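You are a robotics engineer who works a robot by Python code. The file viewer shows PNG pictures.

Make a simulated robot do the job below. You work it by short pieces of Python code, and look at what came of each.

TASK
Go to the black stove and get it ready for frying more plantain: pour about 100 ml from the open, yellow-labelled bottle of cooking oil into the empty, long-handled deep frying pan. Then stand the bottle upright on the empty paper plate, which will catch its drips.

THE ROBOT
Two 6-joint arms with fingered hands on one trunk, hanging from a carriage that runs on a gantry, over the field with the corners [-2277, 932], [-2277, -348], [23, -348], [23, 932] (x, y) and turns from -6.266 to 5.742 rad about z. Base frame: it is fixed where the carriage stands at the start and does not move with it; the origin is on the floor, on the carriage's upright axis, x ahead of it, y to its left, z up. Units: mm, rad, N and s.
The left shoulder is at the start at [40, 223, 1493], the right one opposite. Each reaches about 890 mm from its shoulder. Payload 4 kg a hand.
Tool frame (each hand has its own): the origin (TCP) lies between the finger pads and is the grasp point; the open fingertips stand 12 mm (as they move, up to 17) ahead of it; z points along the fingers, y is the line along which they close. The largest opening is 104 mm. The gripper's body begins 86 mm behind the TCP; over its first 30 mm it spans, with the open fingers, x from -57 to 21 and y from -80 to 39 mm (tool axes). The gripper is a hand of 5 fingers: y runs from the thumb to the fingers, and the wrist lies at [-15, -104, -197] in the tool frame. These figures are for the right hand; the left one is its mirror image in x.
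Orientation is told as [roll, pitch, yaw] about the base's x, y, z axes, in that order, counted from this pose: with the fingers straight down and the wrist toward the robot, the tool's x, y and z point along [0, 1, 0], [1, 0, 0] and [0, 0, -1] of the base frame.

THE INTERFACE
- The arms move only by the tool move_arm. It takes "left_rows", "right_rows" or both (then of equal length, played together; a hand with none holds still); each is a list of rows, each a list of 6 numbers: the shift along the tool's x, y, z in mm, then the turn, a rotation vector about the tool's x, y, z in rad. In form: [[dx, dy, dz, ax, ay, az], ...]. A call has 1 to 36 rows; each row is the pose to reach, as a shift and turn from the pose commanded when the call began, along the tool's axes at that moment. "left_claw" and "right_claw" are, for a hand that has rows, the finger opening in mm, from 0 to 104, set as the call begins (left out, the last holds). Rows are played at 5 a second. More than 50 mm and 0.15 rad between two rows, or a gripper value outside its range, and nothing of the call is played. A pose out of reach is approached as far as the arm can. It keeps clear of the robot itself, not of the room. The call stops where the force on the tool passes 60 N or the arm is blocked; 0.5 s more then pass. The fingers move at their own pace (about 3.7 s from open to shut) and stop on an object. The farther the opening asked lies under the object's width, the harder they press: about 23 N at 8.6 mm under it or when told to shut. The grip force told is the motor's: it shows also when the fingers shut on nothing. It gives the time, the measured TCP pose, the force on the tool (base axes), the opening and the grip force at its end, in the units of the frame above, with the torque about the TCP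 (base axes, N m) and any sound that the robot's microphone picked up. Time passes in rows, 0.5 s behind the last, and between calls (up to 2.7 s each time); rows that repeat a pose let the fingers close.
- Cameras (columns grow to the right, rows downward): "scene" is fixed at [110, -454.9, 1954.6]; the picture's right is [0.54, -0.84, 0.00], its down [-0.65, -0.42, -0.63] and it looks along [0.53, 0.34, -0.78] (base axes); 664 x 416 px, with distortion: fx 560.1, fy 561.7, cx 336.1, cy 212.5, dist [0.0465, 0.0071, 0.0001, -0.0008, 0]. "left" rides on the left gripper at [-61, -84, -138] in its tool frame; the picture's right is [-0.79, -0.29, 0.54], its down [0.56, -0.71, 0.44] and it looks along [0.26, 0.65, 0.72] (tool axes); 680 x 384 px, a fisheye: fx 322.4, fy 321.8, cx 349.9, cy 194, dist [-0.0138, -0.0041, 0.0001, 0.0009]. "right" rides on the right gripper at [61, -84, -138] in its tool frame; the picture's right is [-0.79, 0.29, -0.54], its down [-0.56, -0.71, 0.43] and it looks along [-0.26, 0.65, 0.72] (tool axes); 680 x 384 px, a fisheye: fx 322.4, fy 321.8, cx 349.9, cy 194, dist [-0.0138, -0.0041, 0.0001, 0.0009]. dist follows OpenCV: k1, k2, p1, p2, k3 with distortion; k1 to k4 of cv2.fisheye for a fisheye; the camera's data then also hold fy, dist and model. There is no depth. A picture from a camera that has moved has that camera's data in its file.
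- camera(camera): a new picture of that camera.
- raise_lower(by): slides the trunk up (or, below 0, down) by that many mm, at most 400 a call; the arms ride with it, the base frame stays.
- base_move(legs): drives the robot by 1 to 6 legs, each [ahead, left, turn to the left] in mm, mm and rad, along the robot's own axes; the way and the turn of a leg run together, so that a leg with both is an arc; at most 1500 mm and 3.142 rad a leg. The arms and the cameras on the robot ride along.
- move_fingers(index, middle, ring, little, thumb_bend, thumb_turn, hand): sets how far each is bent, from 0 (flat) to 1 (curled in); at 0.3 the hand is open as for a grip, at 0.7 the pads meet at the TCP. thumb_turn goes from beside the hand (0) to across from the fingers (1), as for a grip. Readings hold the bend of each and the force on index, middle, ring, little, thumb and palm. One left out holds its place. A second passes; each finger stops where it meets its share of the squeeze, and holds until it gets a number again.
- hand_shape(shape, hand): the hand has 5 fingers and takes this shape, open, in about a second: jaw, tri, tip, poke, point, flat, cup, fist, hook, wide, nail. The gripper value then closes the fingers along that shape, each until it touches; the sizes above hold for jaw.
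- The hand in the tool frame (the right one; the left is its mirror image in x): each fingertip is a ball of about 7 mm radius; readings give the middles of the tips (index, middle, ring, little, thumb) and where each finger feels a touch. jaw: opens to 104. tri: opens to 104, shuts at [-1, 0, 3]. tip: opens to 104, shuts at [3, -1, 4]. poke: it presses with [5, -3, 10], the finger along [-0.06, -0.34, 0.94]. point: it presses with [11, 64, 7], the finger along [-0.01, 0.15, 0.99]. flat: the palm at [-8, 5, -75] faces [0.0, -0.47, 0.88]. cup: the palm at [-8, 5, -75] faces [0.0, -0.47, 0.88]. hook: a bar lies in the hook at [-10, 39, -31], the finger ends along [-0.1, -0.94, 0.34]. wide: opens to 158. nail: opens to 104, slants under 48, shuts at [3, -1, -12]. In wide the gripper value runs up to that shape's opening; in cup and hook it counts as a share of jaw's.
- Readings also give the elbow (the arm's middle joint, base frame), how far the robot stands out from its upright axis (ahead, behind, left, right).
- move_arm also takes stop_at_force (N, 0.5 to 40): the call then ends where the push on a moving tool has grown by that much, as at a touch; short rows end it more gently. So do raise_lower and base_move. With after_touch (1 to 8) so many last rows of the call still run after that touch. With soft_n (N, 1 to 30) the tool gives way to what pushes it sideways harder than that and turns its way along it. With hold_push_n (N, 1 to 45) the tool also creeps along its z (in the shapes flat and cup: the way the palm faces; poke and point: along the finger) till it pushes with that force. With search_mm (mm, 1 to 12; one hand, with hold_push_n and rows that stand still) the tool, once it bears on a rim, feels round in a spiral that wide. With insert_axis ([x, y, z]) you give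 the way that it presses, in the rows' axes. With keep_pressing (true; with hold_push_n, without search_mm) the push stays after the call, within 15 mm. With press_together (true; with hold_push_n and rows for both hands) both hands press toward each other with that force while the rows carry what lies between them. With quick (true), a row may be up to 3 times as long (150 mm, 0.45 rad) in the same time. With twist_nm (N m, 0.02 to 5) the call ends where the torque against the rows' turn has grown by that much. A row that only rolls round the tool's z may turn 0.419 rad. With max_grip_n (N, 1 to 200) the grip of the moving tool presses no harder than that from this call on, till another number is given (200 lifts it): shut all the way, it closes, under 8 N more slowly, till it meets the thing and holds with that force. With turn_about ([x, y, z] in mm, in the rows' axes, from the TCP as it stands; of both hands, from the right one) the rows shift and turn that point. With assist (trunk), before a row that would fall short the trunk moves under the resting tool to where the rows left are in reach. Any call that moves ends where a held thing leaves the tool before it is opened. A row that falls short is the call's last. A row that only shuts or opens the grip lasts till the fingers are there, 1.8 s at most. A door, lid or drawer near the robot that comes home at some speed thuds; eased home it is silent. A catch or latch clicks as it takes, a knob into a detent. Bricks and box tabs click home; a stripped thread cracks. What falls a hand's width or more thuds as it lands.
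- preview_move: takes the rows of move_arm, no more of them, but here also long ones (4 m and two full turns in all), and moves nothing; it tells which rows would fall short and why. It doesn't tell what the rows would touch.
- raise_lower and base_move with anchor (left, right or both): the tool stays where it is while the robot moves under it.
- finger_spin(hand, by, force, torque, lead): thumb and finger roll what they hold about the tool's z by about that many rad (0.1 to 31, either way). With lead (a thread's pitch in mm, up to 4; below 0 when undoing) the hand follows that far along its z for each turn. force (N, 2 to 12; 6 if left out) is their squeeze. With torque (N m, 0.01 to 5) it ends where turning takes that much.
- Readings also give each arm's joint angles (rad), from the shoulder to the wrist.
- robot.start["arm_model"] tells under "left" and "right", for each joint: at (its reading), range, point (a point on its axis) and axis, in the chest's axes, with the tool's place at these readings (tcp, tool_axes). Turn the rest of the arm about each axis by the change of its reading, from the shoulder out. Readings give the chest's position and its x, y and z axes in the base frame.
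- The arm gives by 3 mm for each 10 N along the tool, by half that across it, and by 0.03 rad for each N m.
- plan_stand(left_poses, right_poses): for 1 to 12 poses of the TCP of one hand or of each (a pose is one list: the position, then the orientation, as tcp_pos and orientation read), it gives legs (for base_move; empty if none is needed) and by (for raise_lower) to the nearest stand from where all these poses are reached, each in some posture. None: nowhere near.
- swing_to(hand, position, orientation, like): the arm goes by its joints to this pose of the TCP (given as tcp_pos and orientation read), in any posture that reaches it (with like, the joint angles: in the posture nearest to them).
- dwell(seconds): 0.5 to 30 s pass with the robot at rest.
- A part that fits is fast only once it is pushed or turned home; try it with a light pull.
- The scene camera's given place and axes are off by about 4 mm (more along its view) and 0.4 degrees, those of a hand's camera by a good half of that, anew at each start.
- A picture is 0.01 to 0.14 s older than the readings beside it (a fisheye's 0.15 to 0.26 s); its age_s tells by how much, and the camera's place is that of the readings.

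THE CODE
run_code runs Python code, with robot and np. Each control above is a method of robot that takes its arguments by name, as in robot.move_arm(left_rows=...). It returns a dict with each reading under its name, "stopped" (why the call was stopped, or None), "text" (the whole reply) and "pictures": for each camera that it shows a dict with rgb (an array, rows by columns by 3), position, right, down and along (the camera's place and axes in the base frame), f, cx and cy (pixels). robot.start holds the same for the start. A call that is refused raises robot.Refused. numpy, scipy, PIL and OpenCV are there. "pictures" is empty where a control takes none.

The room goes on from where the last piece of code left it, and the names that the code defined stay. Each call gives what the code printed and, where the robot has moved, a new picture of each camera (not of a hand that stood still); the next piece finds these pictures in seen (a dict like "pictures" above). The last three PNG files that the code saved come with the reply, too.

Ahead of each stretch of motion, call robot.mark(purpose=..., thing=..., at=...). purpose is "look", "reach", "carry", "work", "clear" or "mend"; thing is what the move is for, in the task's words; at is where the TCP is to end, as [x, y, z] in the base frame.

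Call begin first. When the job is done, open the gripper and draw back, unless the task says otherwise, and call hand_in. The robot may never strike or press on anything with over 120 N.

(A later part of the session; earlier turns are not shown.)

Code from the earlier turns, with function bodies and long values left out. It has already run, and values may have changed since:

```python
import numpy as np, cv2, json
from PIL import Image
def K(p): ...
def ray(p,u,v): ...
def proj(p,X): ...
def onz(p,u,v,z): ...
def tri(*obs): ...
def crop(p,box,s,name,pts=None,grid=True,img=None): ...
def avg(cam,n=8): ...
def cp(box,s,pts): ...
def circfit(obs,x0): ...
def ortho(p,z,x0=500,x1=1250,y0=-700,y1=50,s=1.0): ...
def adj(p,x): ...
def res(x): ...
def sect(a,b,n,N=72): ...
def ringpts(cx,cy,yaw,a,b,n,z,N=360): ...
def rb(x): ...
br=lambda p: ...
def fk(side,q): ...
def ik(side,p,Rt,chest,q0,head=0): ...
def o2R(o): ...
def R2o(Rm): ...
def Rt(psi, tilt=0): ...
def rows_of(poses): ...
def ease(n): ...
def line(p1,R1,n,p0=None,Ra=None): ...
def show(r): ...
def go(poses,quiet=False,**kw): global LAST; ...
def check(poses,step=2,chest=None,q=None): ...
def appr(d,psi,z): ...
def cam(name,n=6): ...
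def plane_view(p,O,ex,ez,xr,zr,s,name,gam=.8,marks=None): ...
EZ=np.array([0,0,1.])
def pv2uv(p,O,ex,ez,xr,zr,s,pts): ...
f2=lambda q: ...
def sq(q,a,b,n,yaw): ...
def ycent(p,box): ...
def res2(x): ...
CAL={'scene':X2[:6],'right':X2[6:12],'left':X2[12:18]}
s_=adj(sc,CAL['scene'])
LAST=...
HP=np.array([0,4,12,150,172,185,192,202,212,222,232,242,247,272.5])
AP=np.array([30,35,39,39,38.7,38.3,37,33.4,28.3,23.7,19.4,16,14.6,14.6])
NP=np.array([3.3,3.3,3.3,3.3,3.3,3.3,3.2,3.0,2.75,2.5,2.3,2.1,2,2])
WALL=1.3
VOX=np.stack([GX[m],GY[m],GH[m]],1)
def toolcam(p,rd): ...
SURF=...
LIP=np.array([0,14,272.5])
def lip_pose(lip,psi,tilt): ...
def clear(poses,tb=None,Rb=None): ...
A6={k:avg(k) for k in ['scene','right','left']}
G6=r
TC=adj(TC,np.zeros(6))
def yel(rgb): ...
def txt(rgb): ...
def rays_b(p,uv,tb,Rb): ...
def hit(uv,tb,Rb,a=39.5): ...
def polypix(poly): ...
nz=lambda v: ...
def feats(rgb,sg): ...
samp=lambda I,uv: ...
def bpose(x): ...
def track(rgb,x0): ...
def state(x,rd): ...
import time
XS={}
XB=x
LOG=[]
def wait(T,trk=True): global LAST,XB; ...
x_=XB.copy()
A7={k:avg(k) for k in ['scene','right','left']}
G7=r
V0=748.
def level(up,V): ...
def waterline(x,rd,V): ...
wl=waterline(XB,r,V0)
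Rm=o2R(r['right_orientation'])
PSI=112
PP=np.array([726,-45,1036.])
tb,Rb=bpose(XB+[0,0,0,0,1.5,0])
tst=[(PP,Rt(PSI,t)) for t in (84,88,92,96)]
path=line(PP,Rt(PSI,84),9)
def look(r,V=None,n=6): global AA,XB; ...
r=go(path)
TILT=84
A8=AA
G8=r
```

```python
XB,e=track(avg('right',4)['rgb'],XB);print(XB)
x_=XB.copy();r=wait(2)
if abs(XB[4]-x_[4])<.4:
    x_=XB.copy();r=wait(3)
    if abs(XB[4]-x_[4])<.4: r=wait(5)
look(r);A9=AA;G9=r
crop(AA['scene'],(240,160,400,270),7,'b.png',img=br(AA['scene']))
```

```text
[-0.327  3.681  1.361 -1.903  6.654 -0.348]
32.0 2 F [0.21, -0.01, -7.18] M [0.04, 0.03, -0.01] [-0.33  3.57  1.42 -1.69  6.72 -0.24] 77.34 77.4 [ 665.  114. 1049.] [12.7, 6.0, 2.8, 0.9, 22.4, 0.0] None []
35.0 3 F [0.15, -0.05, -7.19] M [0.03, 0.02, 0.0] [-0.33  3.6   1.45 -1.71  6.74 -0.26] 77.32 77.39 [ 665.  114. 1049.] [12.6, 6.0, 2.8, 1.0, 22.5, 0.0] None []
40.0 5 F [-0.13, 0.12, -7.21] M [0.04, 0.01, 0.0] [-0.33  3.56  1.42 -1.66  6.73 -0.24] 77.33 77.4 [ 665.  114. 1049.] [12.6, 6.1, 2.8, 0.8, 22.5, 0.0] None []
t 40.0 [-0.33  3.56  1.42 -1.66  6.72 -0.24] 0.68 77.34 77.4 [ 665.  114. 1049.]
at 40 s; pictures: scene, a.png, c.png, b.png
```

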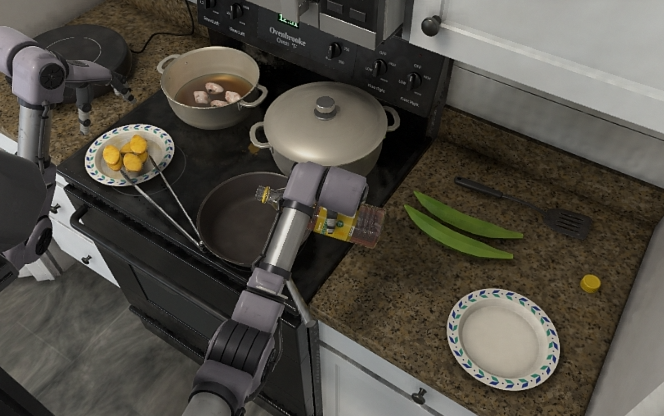

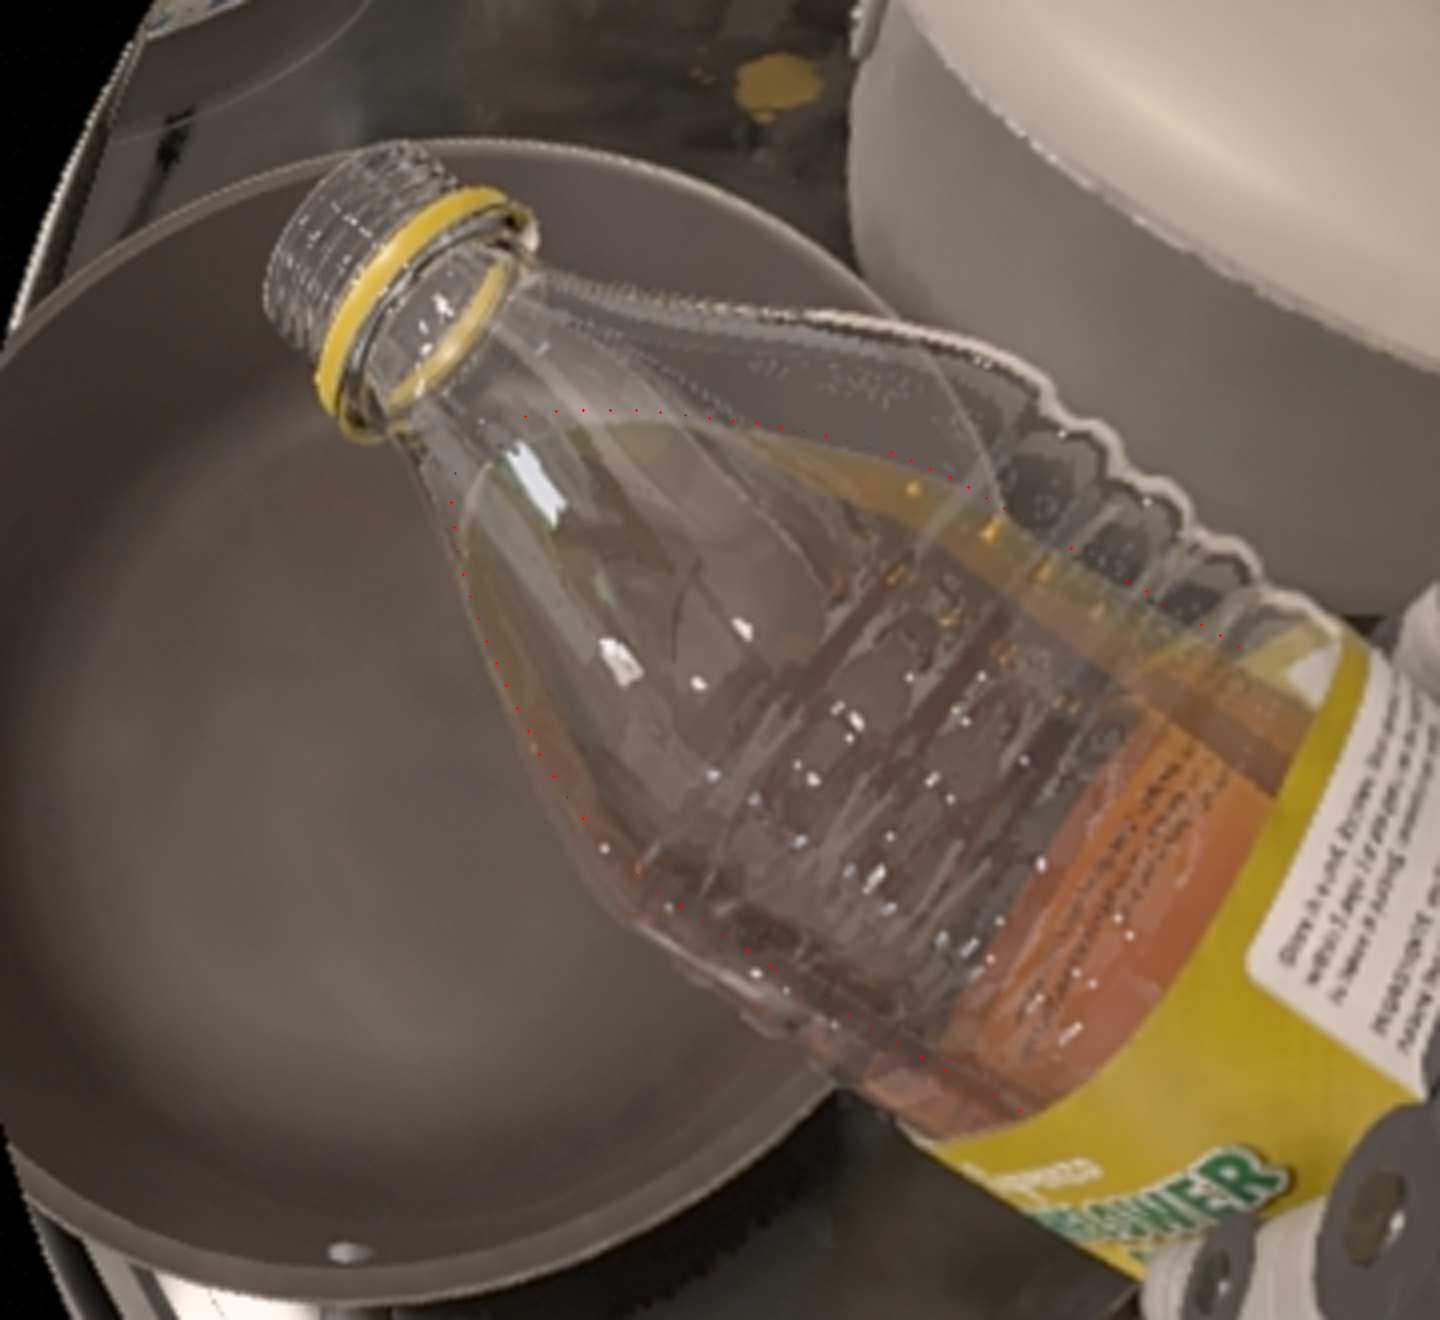

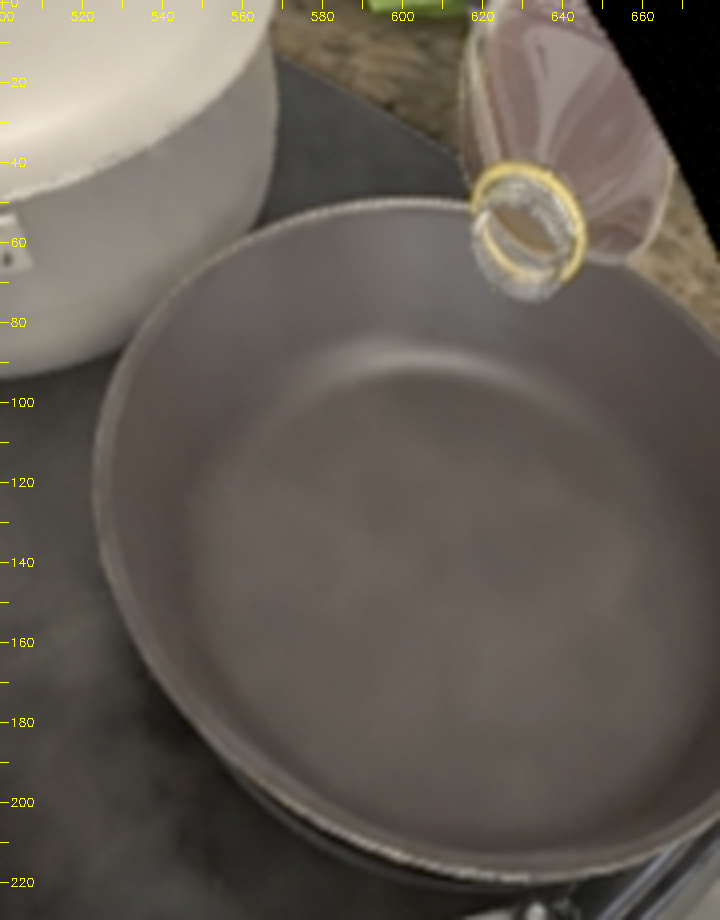

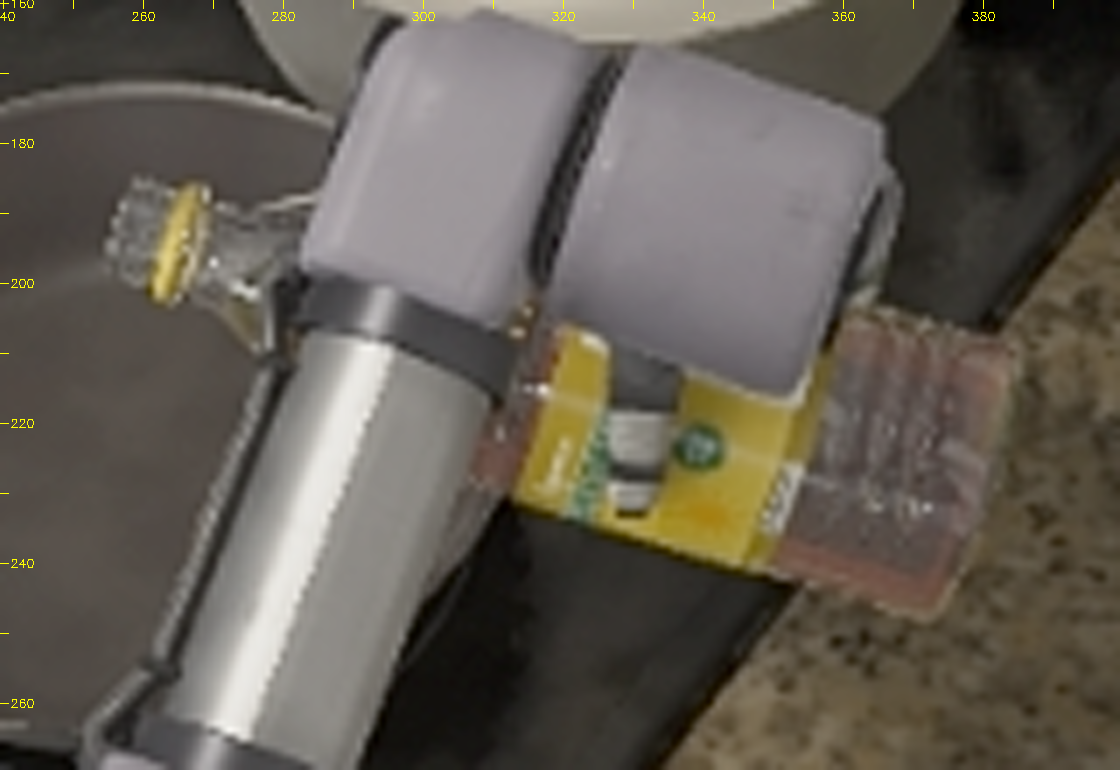

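```python
VS=VOX[np.random.default_rng(0).permutation(len(VOX))[:200000]]+np.random.default_rng(1).uniform(-.5,.5,(200000,3));VSC=len(VOX)/1e3/len(VS)
def wallimg(rgb,x,Rm,side=1,hs=np.arange(122,226,1.),dl=np.arange(-16,10,.25),V=V0):
    tb,Rb=bpose(x);up=(Rm@Rb).T@EZ;zz=np.sort(VS@up);L0=zz[int(V/VSC)]
    D,H=np.meshgrid(dl,hs,indexing='ij');a=np.interp(H,HP,AP)-WALL-.5;n=np.interp(H,HP,NP);Xw=side*a
    for i in range(3):
        Y=(L0+D-up[2]*H-up[0]*Xw)/up[1];Xw=side*a*np.clip(1-np.abs(Y/a)**n,0,1)**(1/n)
    uv=proj(TC,np.stack([Xw,Y,H],-1).reshape(-1,3)@Rb.T+tb).reshape(H.shape+(2,)).astype(np.float32)
    return cv2.remap(rgb,uv[...,0],uv[...,1],cv2.INTER_LINEAR).astype(np.float32),hs,dl,L0,zz
from scipy.ndimage import gaussian_filter1d
def gauge(rgb,x,rd,bands=((128,140),(140,160),(160,180),(180,200))):
    Rm=fk('right',rd['right_joint angles'])[1]
    im,hs,dl,L0,zz=wallimg(rgb,x,Rm);c=(im[...,0]+im[...,1]-2*im[...,2])/(im.sum(2)+20);out=[]
    for a,b in bands:
        pr=c[:,(hs>=a)&(hs<b)].mean(1);g=-gaussian_filter1d(pr,4,order=1);i=np.argmax(g[6:-6])+6
        w=np.clip(g-.5*g[i],0,None)*(abs(np.arange(len(g))-i)<14);d=(w*dl).sum()/w.sum()
        out.append(np.searchsorted(zz,L0+d)*VSC)
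    return np.array(out)
rows=[]
for A,G,x0_ in [(A6,G6,XS['6']),(A7,G7,XB),(A8,G8,XB),(A9,G9,XB)]:
    x,e=track(A['right']['rgb'],x0_);t=time.time();print(gauge(A['right']['rgb'],x,G).round(),time.time()-t)
    Rm=fk('right',G['right_joint angles'])[1]
    rows.append(np.hstack([cv2.resize(wallimg(A['right']['rgb'],x,Rm,sd_)[0][::-1],None,fx=7,fy=2) for sd_ in (1,-1)]))
Image.fromarray(np.clip(255*(np.vstack(rows)/255)**.7,0,255).astype(np.uint8)).save('a.png')
for i in range(3):
    t=time.time();p=robot.camera(camera='right')['pictures']['right'];print(time.time()-t,gauge(p['rgb'],XB,G9).round())
```

```text
[708. 706. 732. 751.] 0.009279251098632812
[705. 708. 729. 723.] 0.004473209381103516
[673. 690. 701. 712.] 0.004468202590942383
[679. 686. 709. 711.] 0.004510402679443359
0.6953697204589844 [678. 686. 709. 710.]
0.8416104316711426 [679. 688. 708. 711.]
0.7087242603302002 [678. 688. 708. 711.]
at 40 s; pictures: a.png
```

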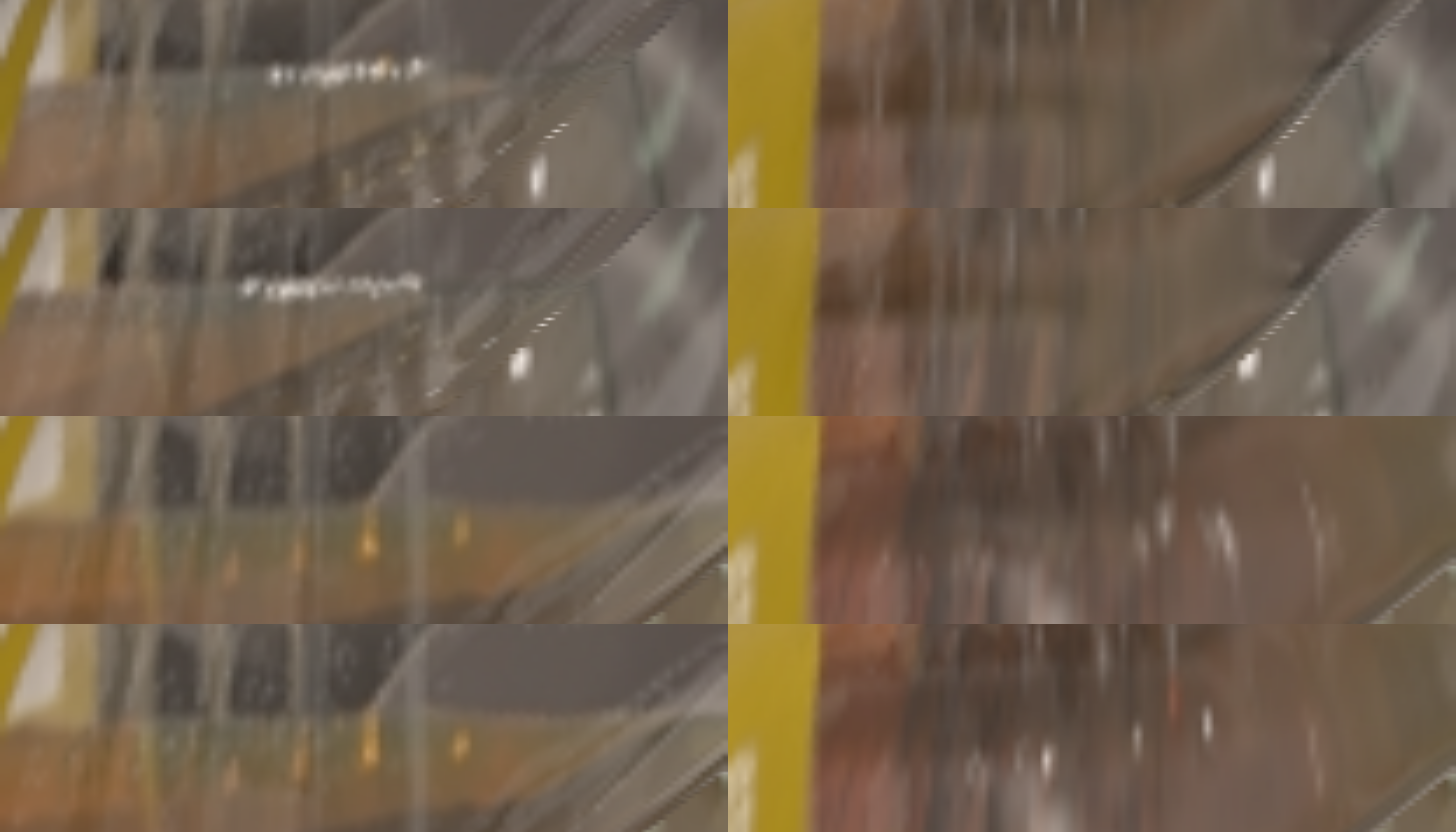

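```python
XF=XB.copy();REF=gauge(A9['right']['rgb'],XF,G9);W0=7.245
def tilt_to(t,n):
    global TILT
    r=go([(PP,Rt(PSI,TILT+(t-TILT)*s)) for s in (ease(n) if n>3 else np.arange(1,n+1)/n)],quiet=True);TILT=t;return r
FR=[];H=[]
r=tilt_to(89,7);t0=r['time_s'];why='loop end'
for it in range(30):
    p=r['pictures'].get('right') or robot.camera(camera='right')['pictures']['right']
    gs=REF-gauge(p['rgb'],XF,r);out=float(np.median(gs));H.append((r['time_s'],out));FR.append((p,r))
    j=max(0,len(H)-3);rate=(H[-1][1]-H[j][1])/(H[-1][0]-H[j][0]) if len(H)>1 else max(out,0)/1.2
    print(r['time_s'],TILT,gs.round(),'out',round(out),'rate',round(rate,1),r.get('right_mean force'),r['right_wrist_force'][2],r['right_torque'][0])
    if r['stopped']: why='stopped';break
    if out+max(rate,0)*.65>=96: why='target';break
    if r['time_s']-t0>12: why='time';break
    if len(H)>1 and rate<12 and out<85 and TILT<90.9: r=tilt_to(TILT+.65,2)
    else: r=robot.dwell(seconds=.5)
r=tilt_to(84,4);print(why);show(r)
look(r,V0-100);A10=AA;G10=r
print(REF-gauge(AA['right']['rgb'],XF,r))
sel=[FR[i][0] for i in np.linspace(0,len(FR)-1,6).astype(int)]
ims=[cv2.resize(br(p)[10:340,10:370],None,fx=1.5,fy=1.5) for p in sel]
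Image.fromarray(np.vstack([np.hstack(ims[:3]),np.hstack(ims[3:])])).save('b.png')
```

```text
41.9 89 [18. 11. 25.  9.] out 15 rate 12.2 None -6.6 -0.02
42.5 89 [25. 25. 20. 22.] out 23 rate 14.5 [0.13, -0.02, -7.08] -6.1 -0.02
43.1 89 [29. 27. 22. 20.] out 25 rate 8.3 [-0.35, 0.03, -7.12] -7.0 -0.04
43.8 89.65 [32. 30. 27. 37.] out 31 rate 6.1 None -6.9 -0.05
44.5 90.30000000000001 [40. 47. 59. 47.] out 47 rate 15.9 None -6.4 -0.01
45.1 90.30000000000001 [57. 53. 60. 54.] out 55 rate 18.5 [-0.33, -0.57, -7.19] -6.4 0.0
45.8 90.30000000000001 [60. 64. 71. 55.] out 62 rate 11.6 [-0.07, 0.05, -6.9] -6.8 0.0
46.6 90.95000000000002 [50. 49. 45. 32.] out 47 rate -5.4 None -7.0 -0.02
47.2 90.95000000000002 [121.  84. 107.  83.] out 96 rate 24.3 [0.01, 0.05, -6.43] -7.1 -0.04
target
t 48.4 stopped None
   right_tcp_pos: [726.7, -43.6, 1035.7]
   right_orientation: [0.11, 0.002, 0.385]
   right_wrist_force: [0.3, 0.5, -6.8]
   right_torque: [0.09, -0.02, 0.01]
   right_gripper_width: 68.3
   right_gripper_force: 22.2
   right_shape: jaw
   right_bend: [0.42, 0.42, 0.42, 0.45, 0.47, 0.99]
   right_finger forces: [12.7, 6.1, 2.9, 0.6, 22.4, 0.1]
   right_fingertips: [[9.9, 44.6, 4.4], [-10.5, 43.6, 4.2], [-29.2, 43.3, -0.1], [-51.2, 40.1, -12.2], [0.2, -41.6, 2.4]]
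   right_touch: [[10.0, 39.3, 5.3], [-10.5, 38.5, 4.5], [-30.2, 38.2, 1.1], [-51.5, 36.1, -7.8], [0.4, -36.5, 4.7]]
   right_joint angles: [1.059, -0.304, 0.0, 0.934, 0.042, -1.388, -0.124]
   right_elbow: [342.4, -120.4, 1141.0]
   right joints allow a turn about the tool's z of: [0.524, -0.524]
   robot x, y, heading: [-0.3, -3.1, 0.0]
   stands out: [802.0, 94.0, 487.0, 293.0]
   chest position: [-0.2, -0.2, 1272.4]
t 48.4 [-0.35  3.61  1.42 -1.7   6.82 -0.28] 0.68 77.13 77.05 [ 665.  115. 1049.]
[86.006 69.194 72.126 67.636]
at 49 s; pictures: scene, a.png, c.png, b.png
```

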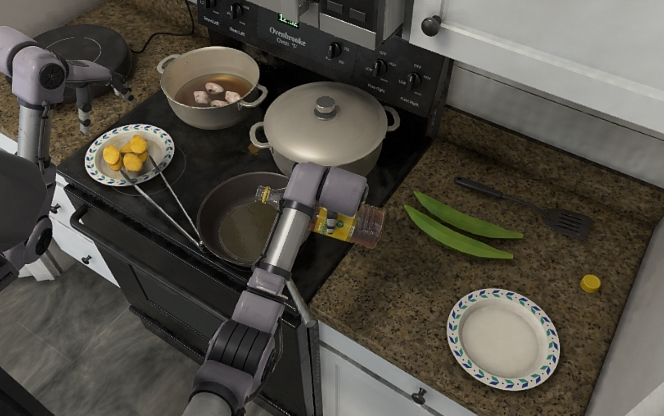

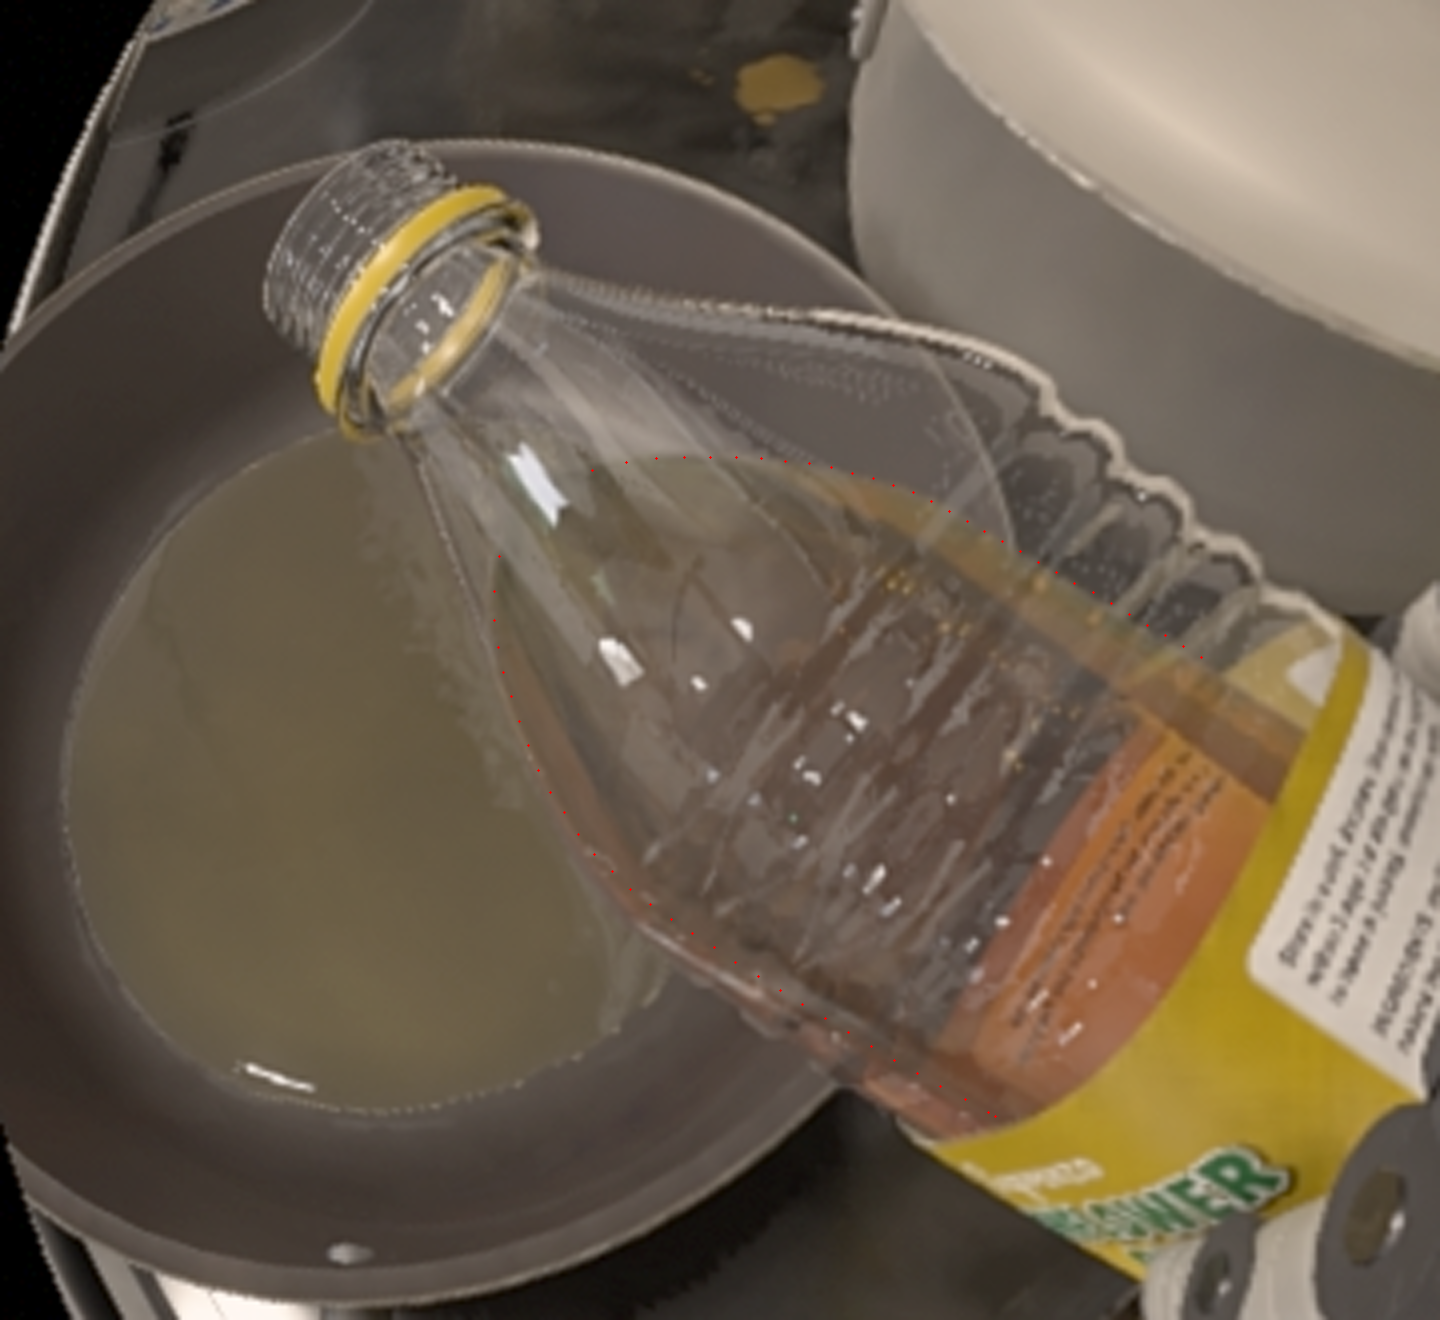

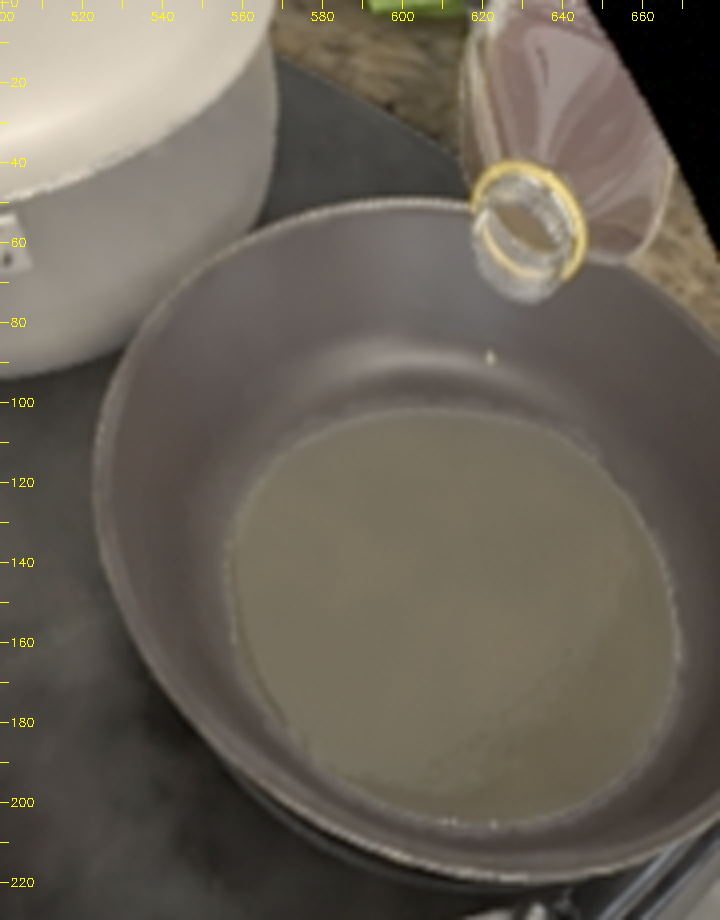

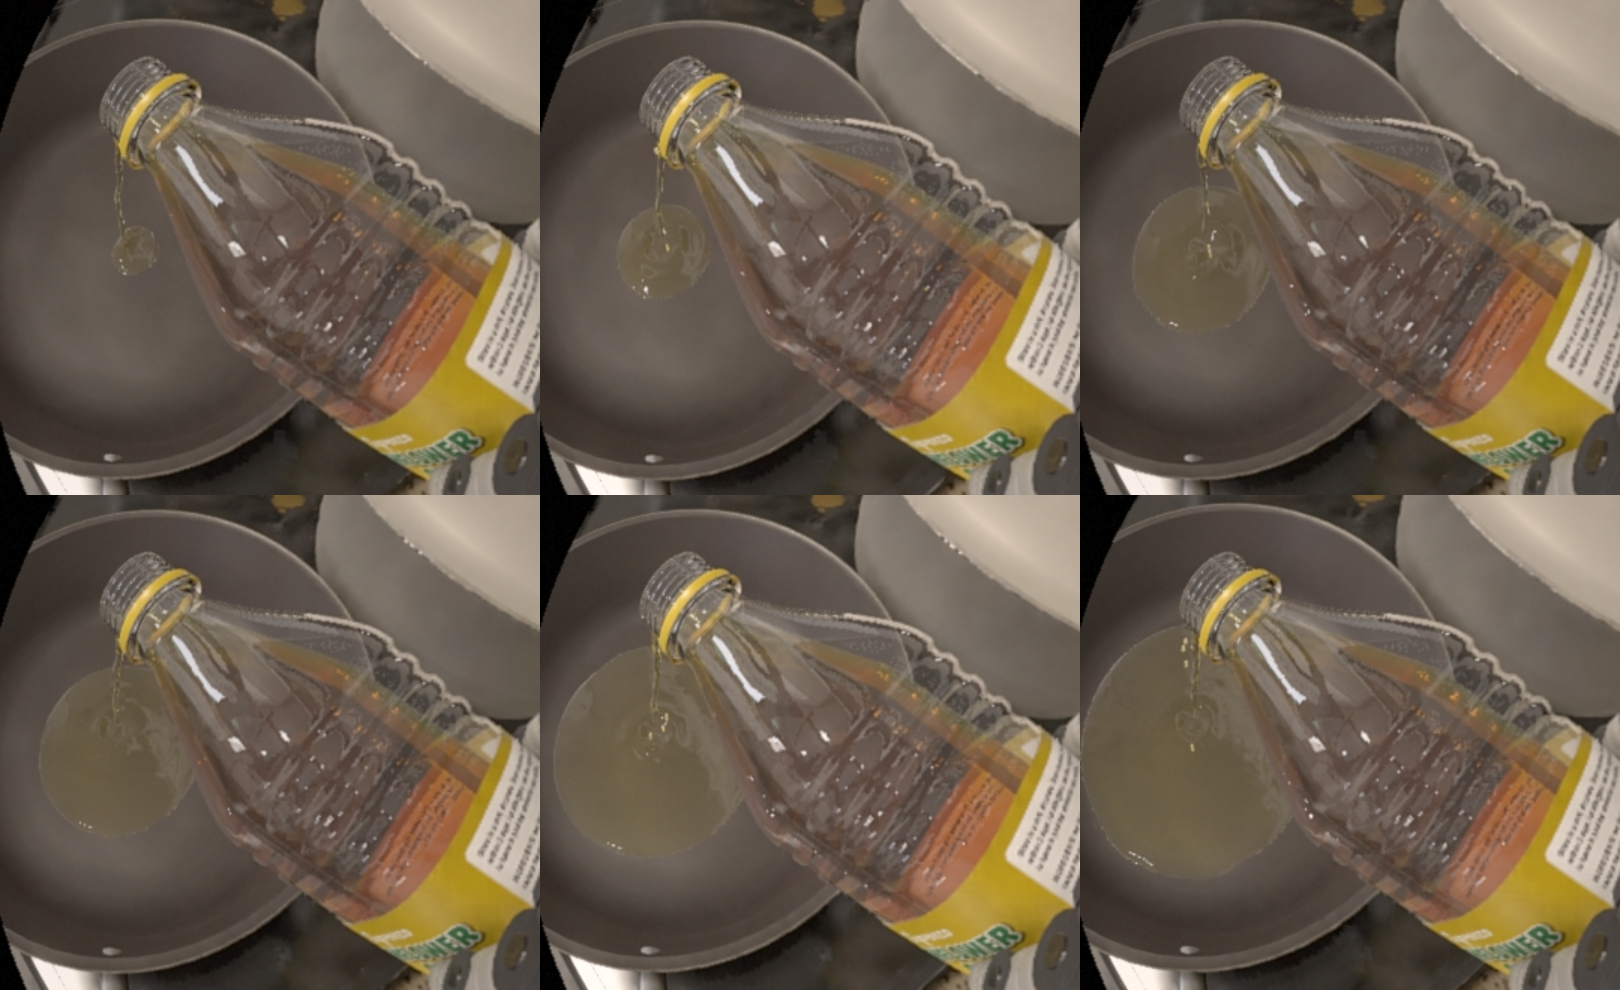

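```python
ws=[]
for T in (4,4):
    r=wait(T,trk=False);ws.append(-r['right_mean force'][2]);print(REF-gauge(avg('right',3)['rgb'],XF,r))
print('by weight',(W0-np.mean(ws))/9.81/.92*1000)
look(r,V0-100);A11=AA;G11=r
rows=[]
for A,G in [(A9,G9),(A11,G11)]:
    Rm=fk('right',G['right_joint angles'])[1]
    rows.append(cv2.resize(wallimg(A['right']['rgb'],XF,Rm,1)[0][::-1],None,fx=12,fy=4))
Image.fromarray(np.clip(255*(np.vstack(rows)/255)**.7,0,255).astype(np.uint8)).save('a.png')
# puddle, top view, over time
ims=[]
for p,rd in FR+[(A10['right'],G10),(A11['right'],G11)]:
    o,_=ortho(adj(p,CAL['right']),917,545,785,10,250,.6);o=np.clip(255*(o/255.)**.7*1.3,0,255).astype(np.uint8);cv2.putText(o,str(rd['time_s']),(5,20),0,.6,(0,255,255),1);ims.append(o)
o,_=ortho(adj(A11['left'],CAL['left']),917,545,785,10,250,.6);ims.append(np.clip(255*(o/255.)**.7*1.3,0,255).astype(np.uint8))
Image.fromarray(np.vstack([np.hstack(ims[i:i+4]) for i in (0,4,8)])).save('b.png')
```

```text
53.3 4 F [-0.03, 0.07, -6.51] M [-0.01, 0.03, -0.01] [-0.35  3.61  1.42 -1.7   6.82 -0.28] 77.13 77.12 [ 665.  115. 1049.] [12.8, 6.1, 2.9, 0.6, 22.5, 0.0] None []
[82.017 71.003 74.905 68.317]
57.3 4 F [0.19, 0.17, -6.52] M [0.05, 0.01, 0.0] [-0.35  3.61  1.42 -1.7   6.82 -0.28] 77.13 77.12 [ 665.  115. 1049.] [12.8, 6.2, 2.9, 0.7, 22.5, 0.1] None []
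[81.074 70.802 75.047 67.919]
by weight 80.88463413553166
t 57.3 [-0.35  3.63  1.43 -1.72  6.84 -0.29] 0.68 77.1 77.09 [ 665.  115. 1050.]
at 57 s; pictures: scene, c.png, a.png, b.png
```

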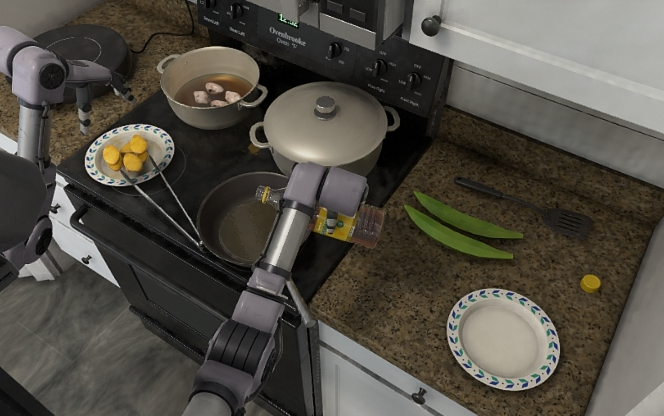

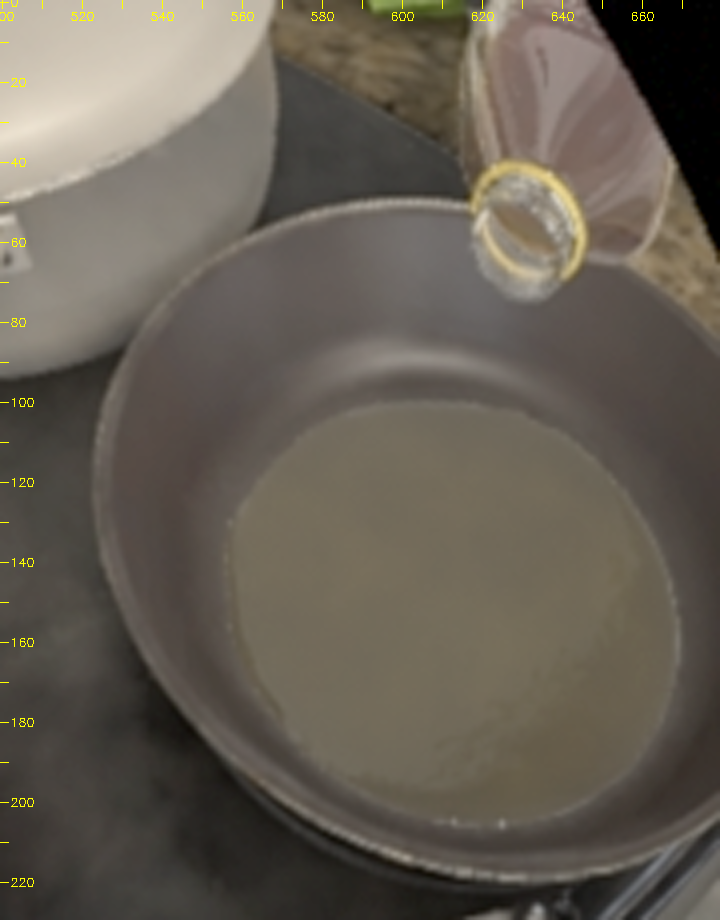

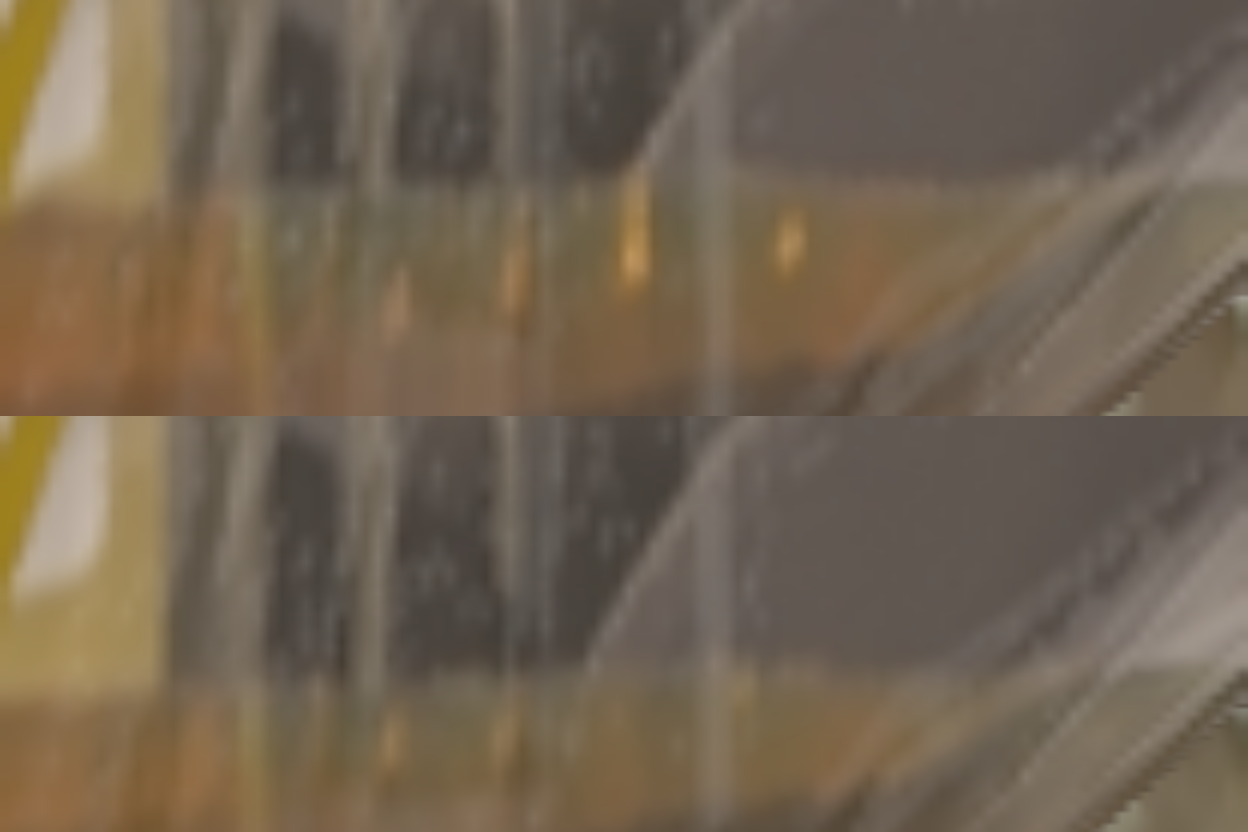

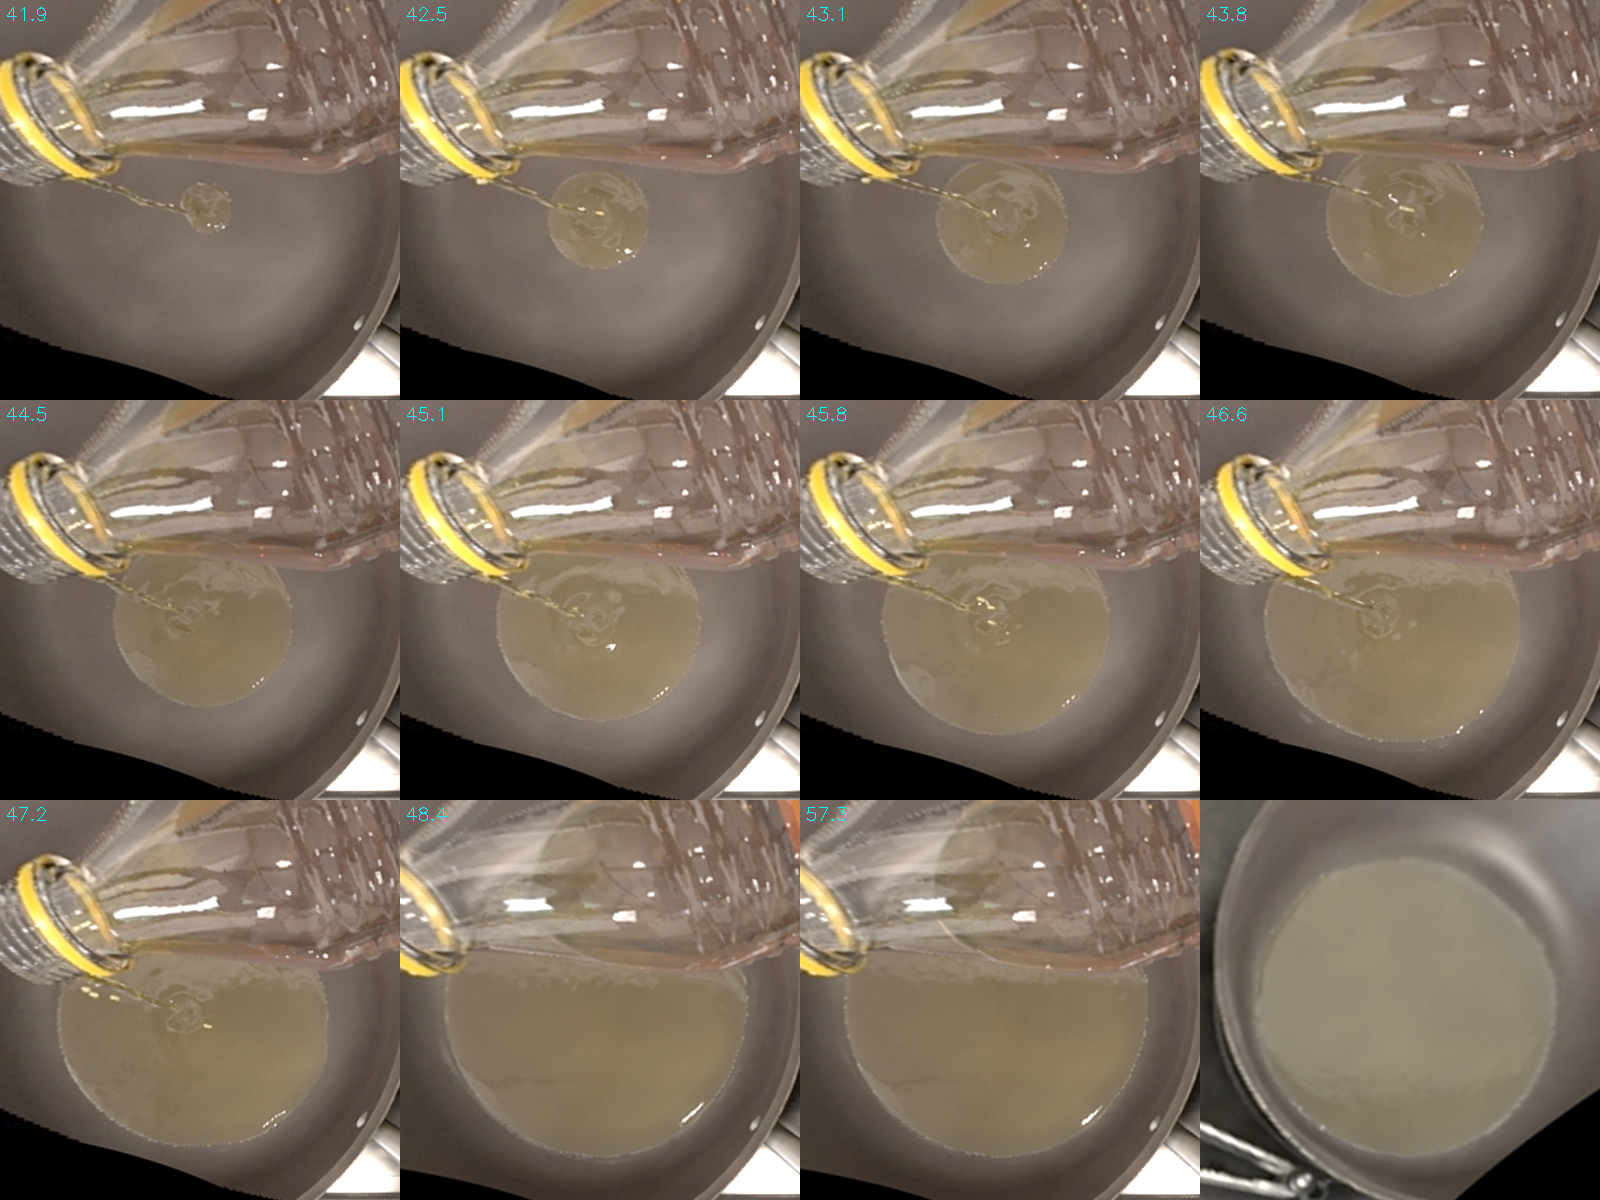

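```python
ts=list(84+6.8*ease(7))+list(np.linspace(90.85,91.15,7))+list(91.15-7.15*ease(4))
r=go([(PP,Rt(PSI,t)) for t in ts]);TILT=84
ws2=[]
for T in (4,4):
    r=wait(T,trk=False);ws2.append(-r['right_mean force'][2]);print(REF-gauge(avg('right',3)['rgb'],XF,r))
print('by weight',(W0-np.mean(ws2))/9.81/.92*1000)
look(r,V0-120);A12=AA;G12=r
o,_=ortho(adj(A12['left'],CAL['left']),917,545,785,10,250,.3);Image.fromarray(np.clip(255*(o/255.)**.7*1.3,0,255).astype(np.uint8)).save('b.png')
```

```text
t 61.2 stopped None
   right_tcp_pos: [725.5, -43.8, 1037.0]
   right_orientation: [0.107, 0.004, 0.386]
   right_wrist_force: [-0.2, -0.2, -6.0]
   right_torque: [0.05, 0.03, 0.02]
   right_gripper_width: 68.3
   right_gripper_force: 22.2
   right_shape: jaw
   right_bend: [0.42, 0.42, 0.42, 0.45, 0.47, 0.99]
   right_finger forces: [12.9, 6.1, 2.9, 0.6, 22.5, 0.1]
   right_fingertips: [[9.9, 44.6, 4.4], [-10.5, 43.6, 4.2], [-29.2, 43.3, -0.1], [-51.2, 40.1, -12.2], [0.1, -41.6, 1.8]]
   right_touch: [[9.8, 39.5, 5.0], [-10.2, 38.1, 4.0], [-30.0, 38.1, -0.2], [-50.5, 35.8, -7.7], [0.2, -37.6, 2.9]]
   right_joint angles: [1.061, -0.304, 0.0, 0.932, 0.038, -1.388, -0.126]
   right_elbow: [341.7, -117.9, 1136.8]
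   right joints allow a turn about the tool's z of: [0.524, -0.524]
   robot x, y, heading: [-0.3, -3.1, 0.0]
   stands out: [802.0, 94.0, 487.0, 292.0]
   chest position: [-0.2, -0.1, 1272.4]
65.2 4 F [0.0, 0.14, -6.26] M [0.06, 0.01, 0.0] [-0.35  3.63  1.43 -1.72  6.84 -0.29] 77.27 77.3 [ 664.  115. 1049.] [12.8, 6.1, 2.9, 0.7, 22.6, 0.0] None []
[112.911 102.682  88.611  95.14 ]
69.2 4 F [-0.01, 0.08, -6.34] M [0.05, 0.04, -0.02] [-0.35  3.63  1.43 -1.72  6.84 -0.29] 77.27 77.3 [ 664.  115. 1049.] [12.7, 6.2, 2.9, 0.7, 22.6, 0.0] None []
[114.252 102.23   89.314  94.987]
by weight 104.70682090147588
t 69.2 [-0.35  3.63  1.41 -1.73  6.85 -0.31] 0.68 77.27 77.29 [ 664.  115. 1049.]
at 69 s; pictures: scene, a.png, c.png, b.png
```

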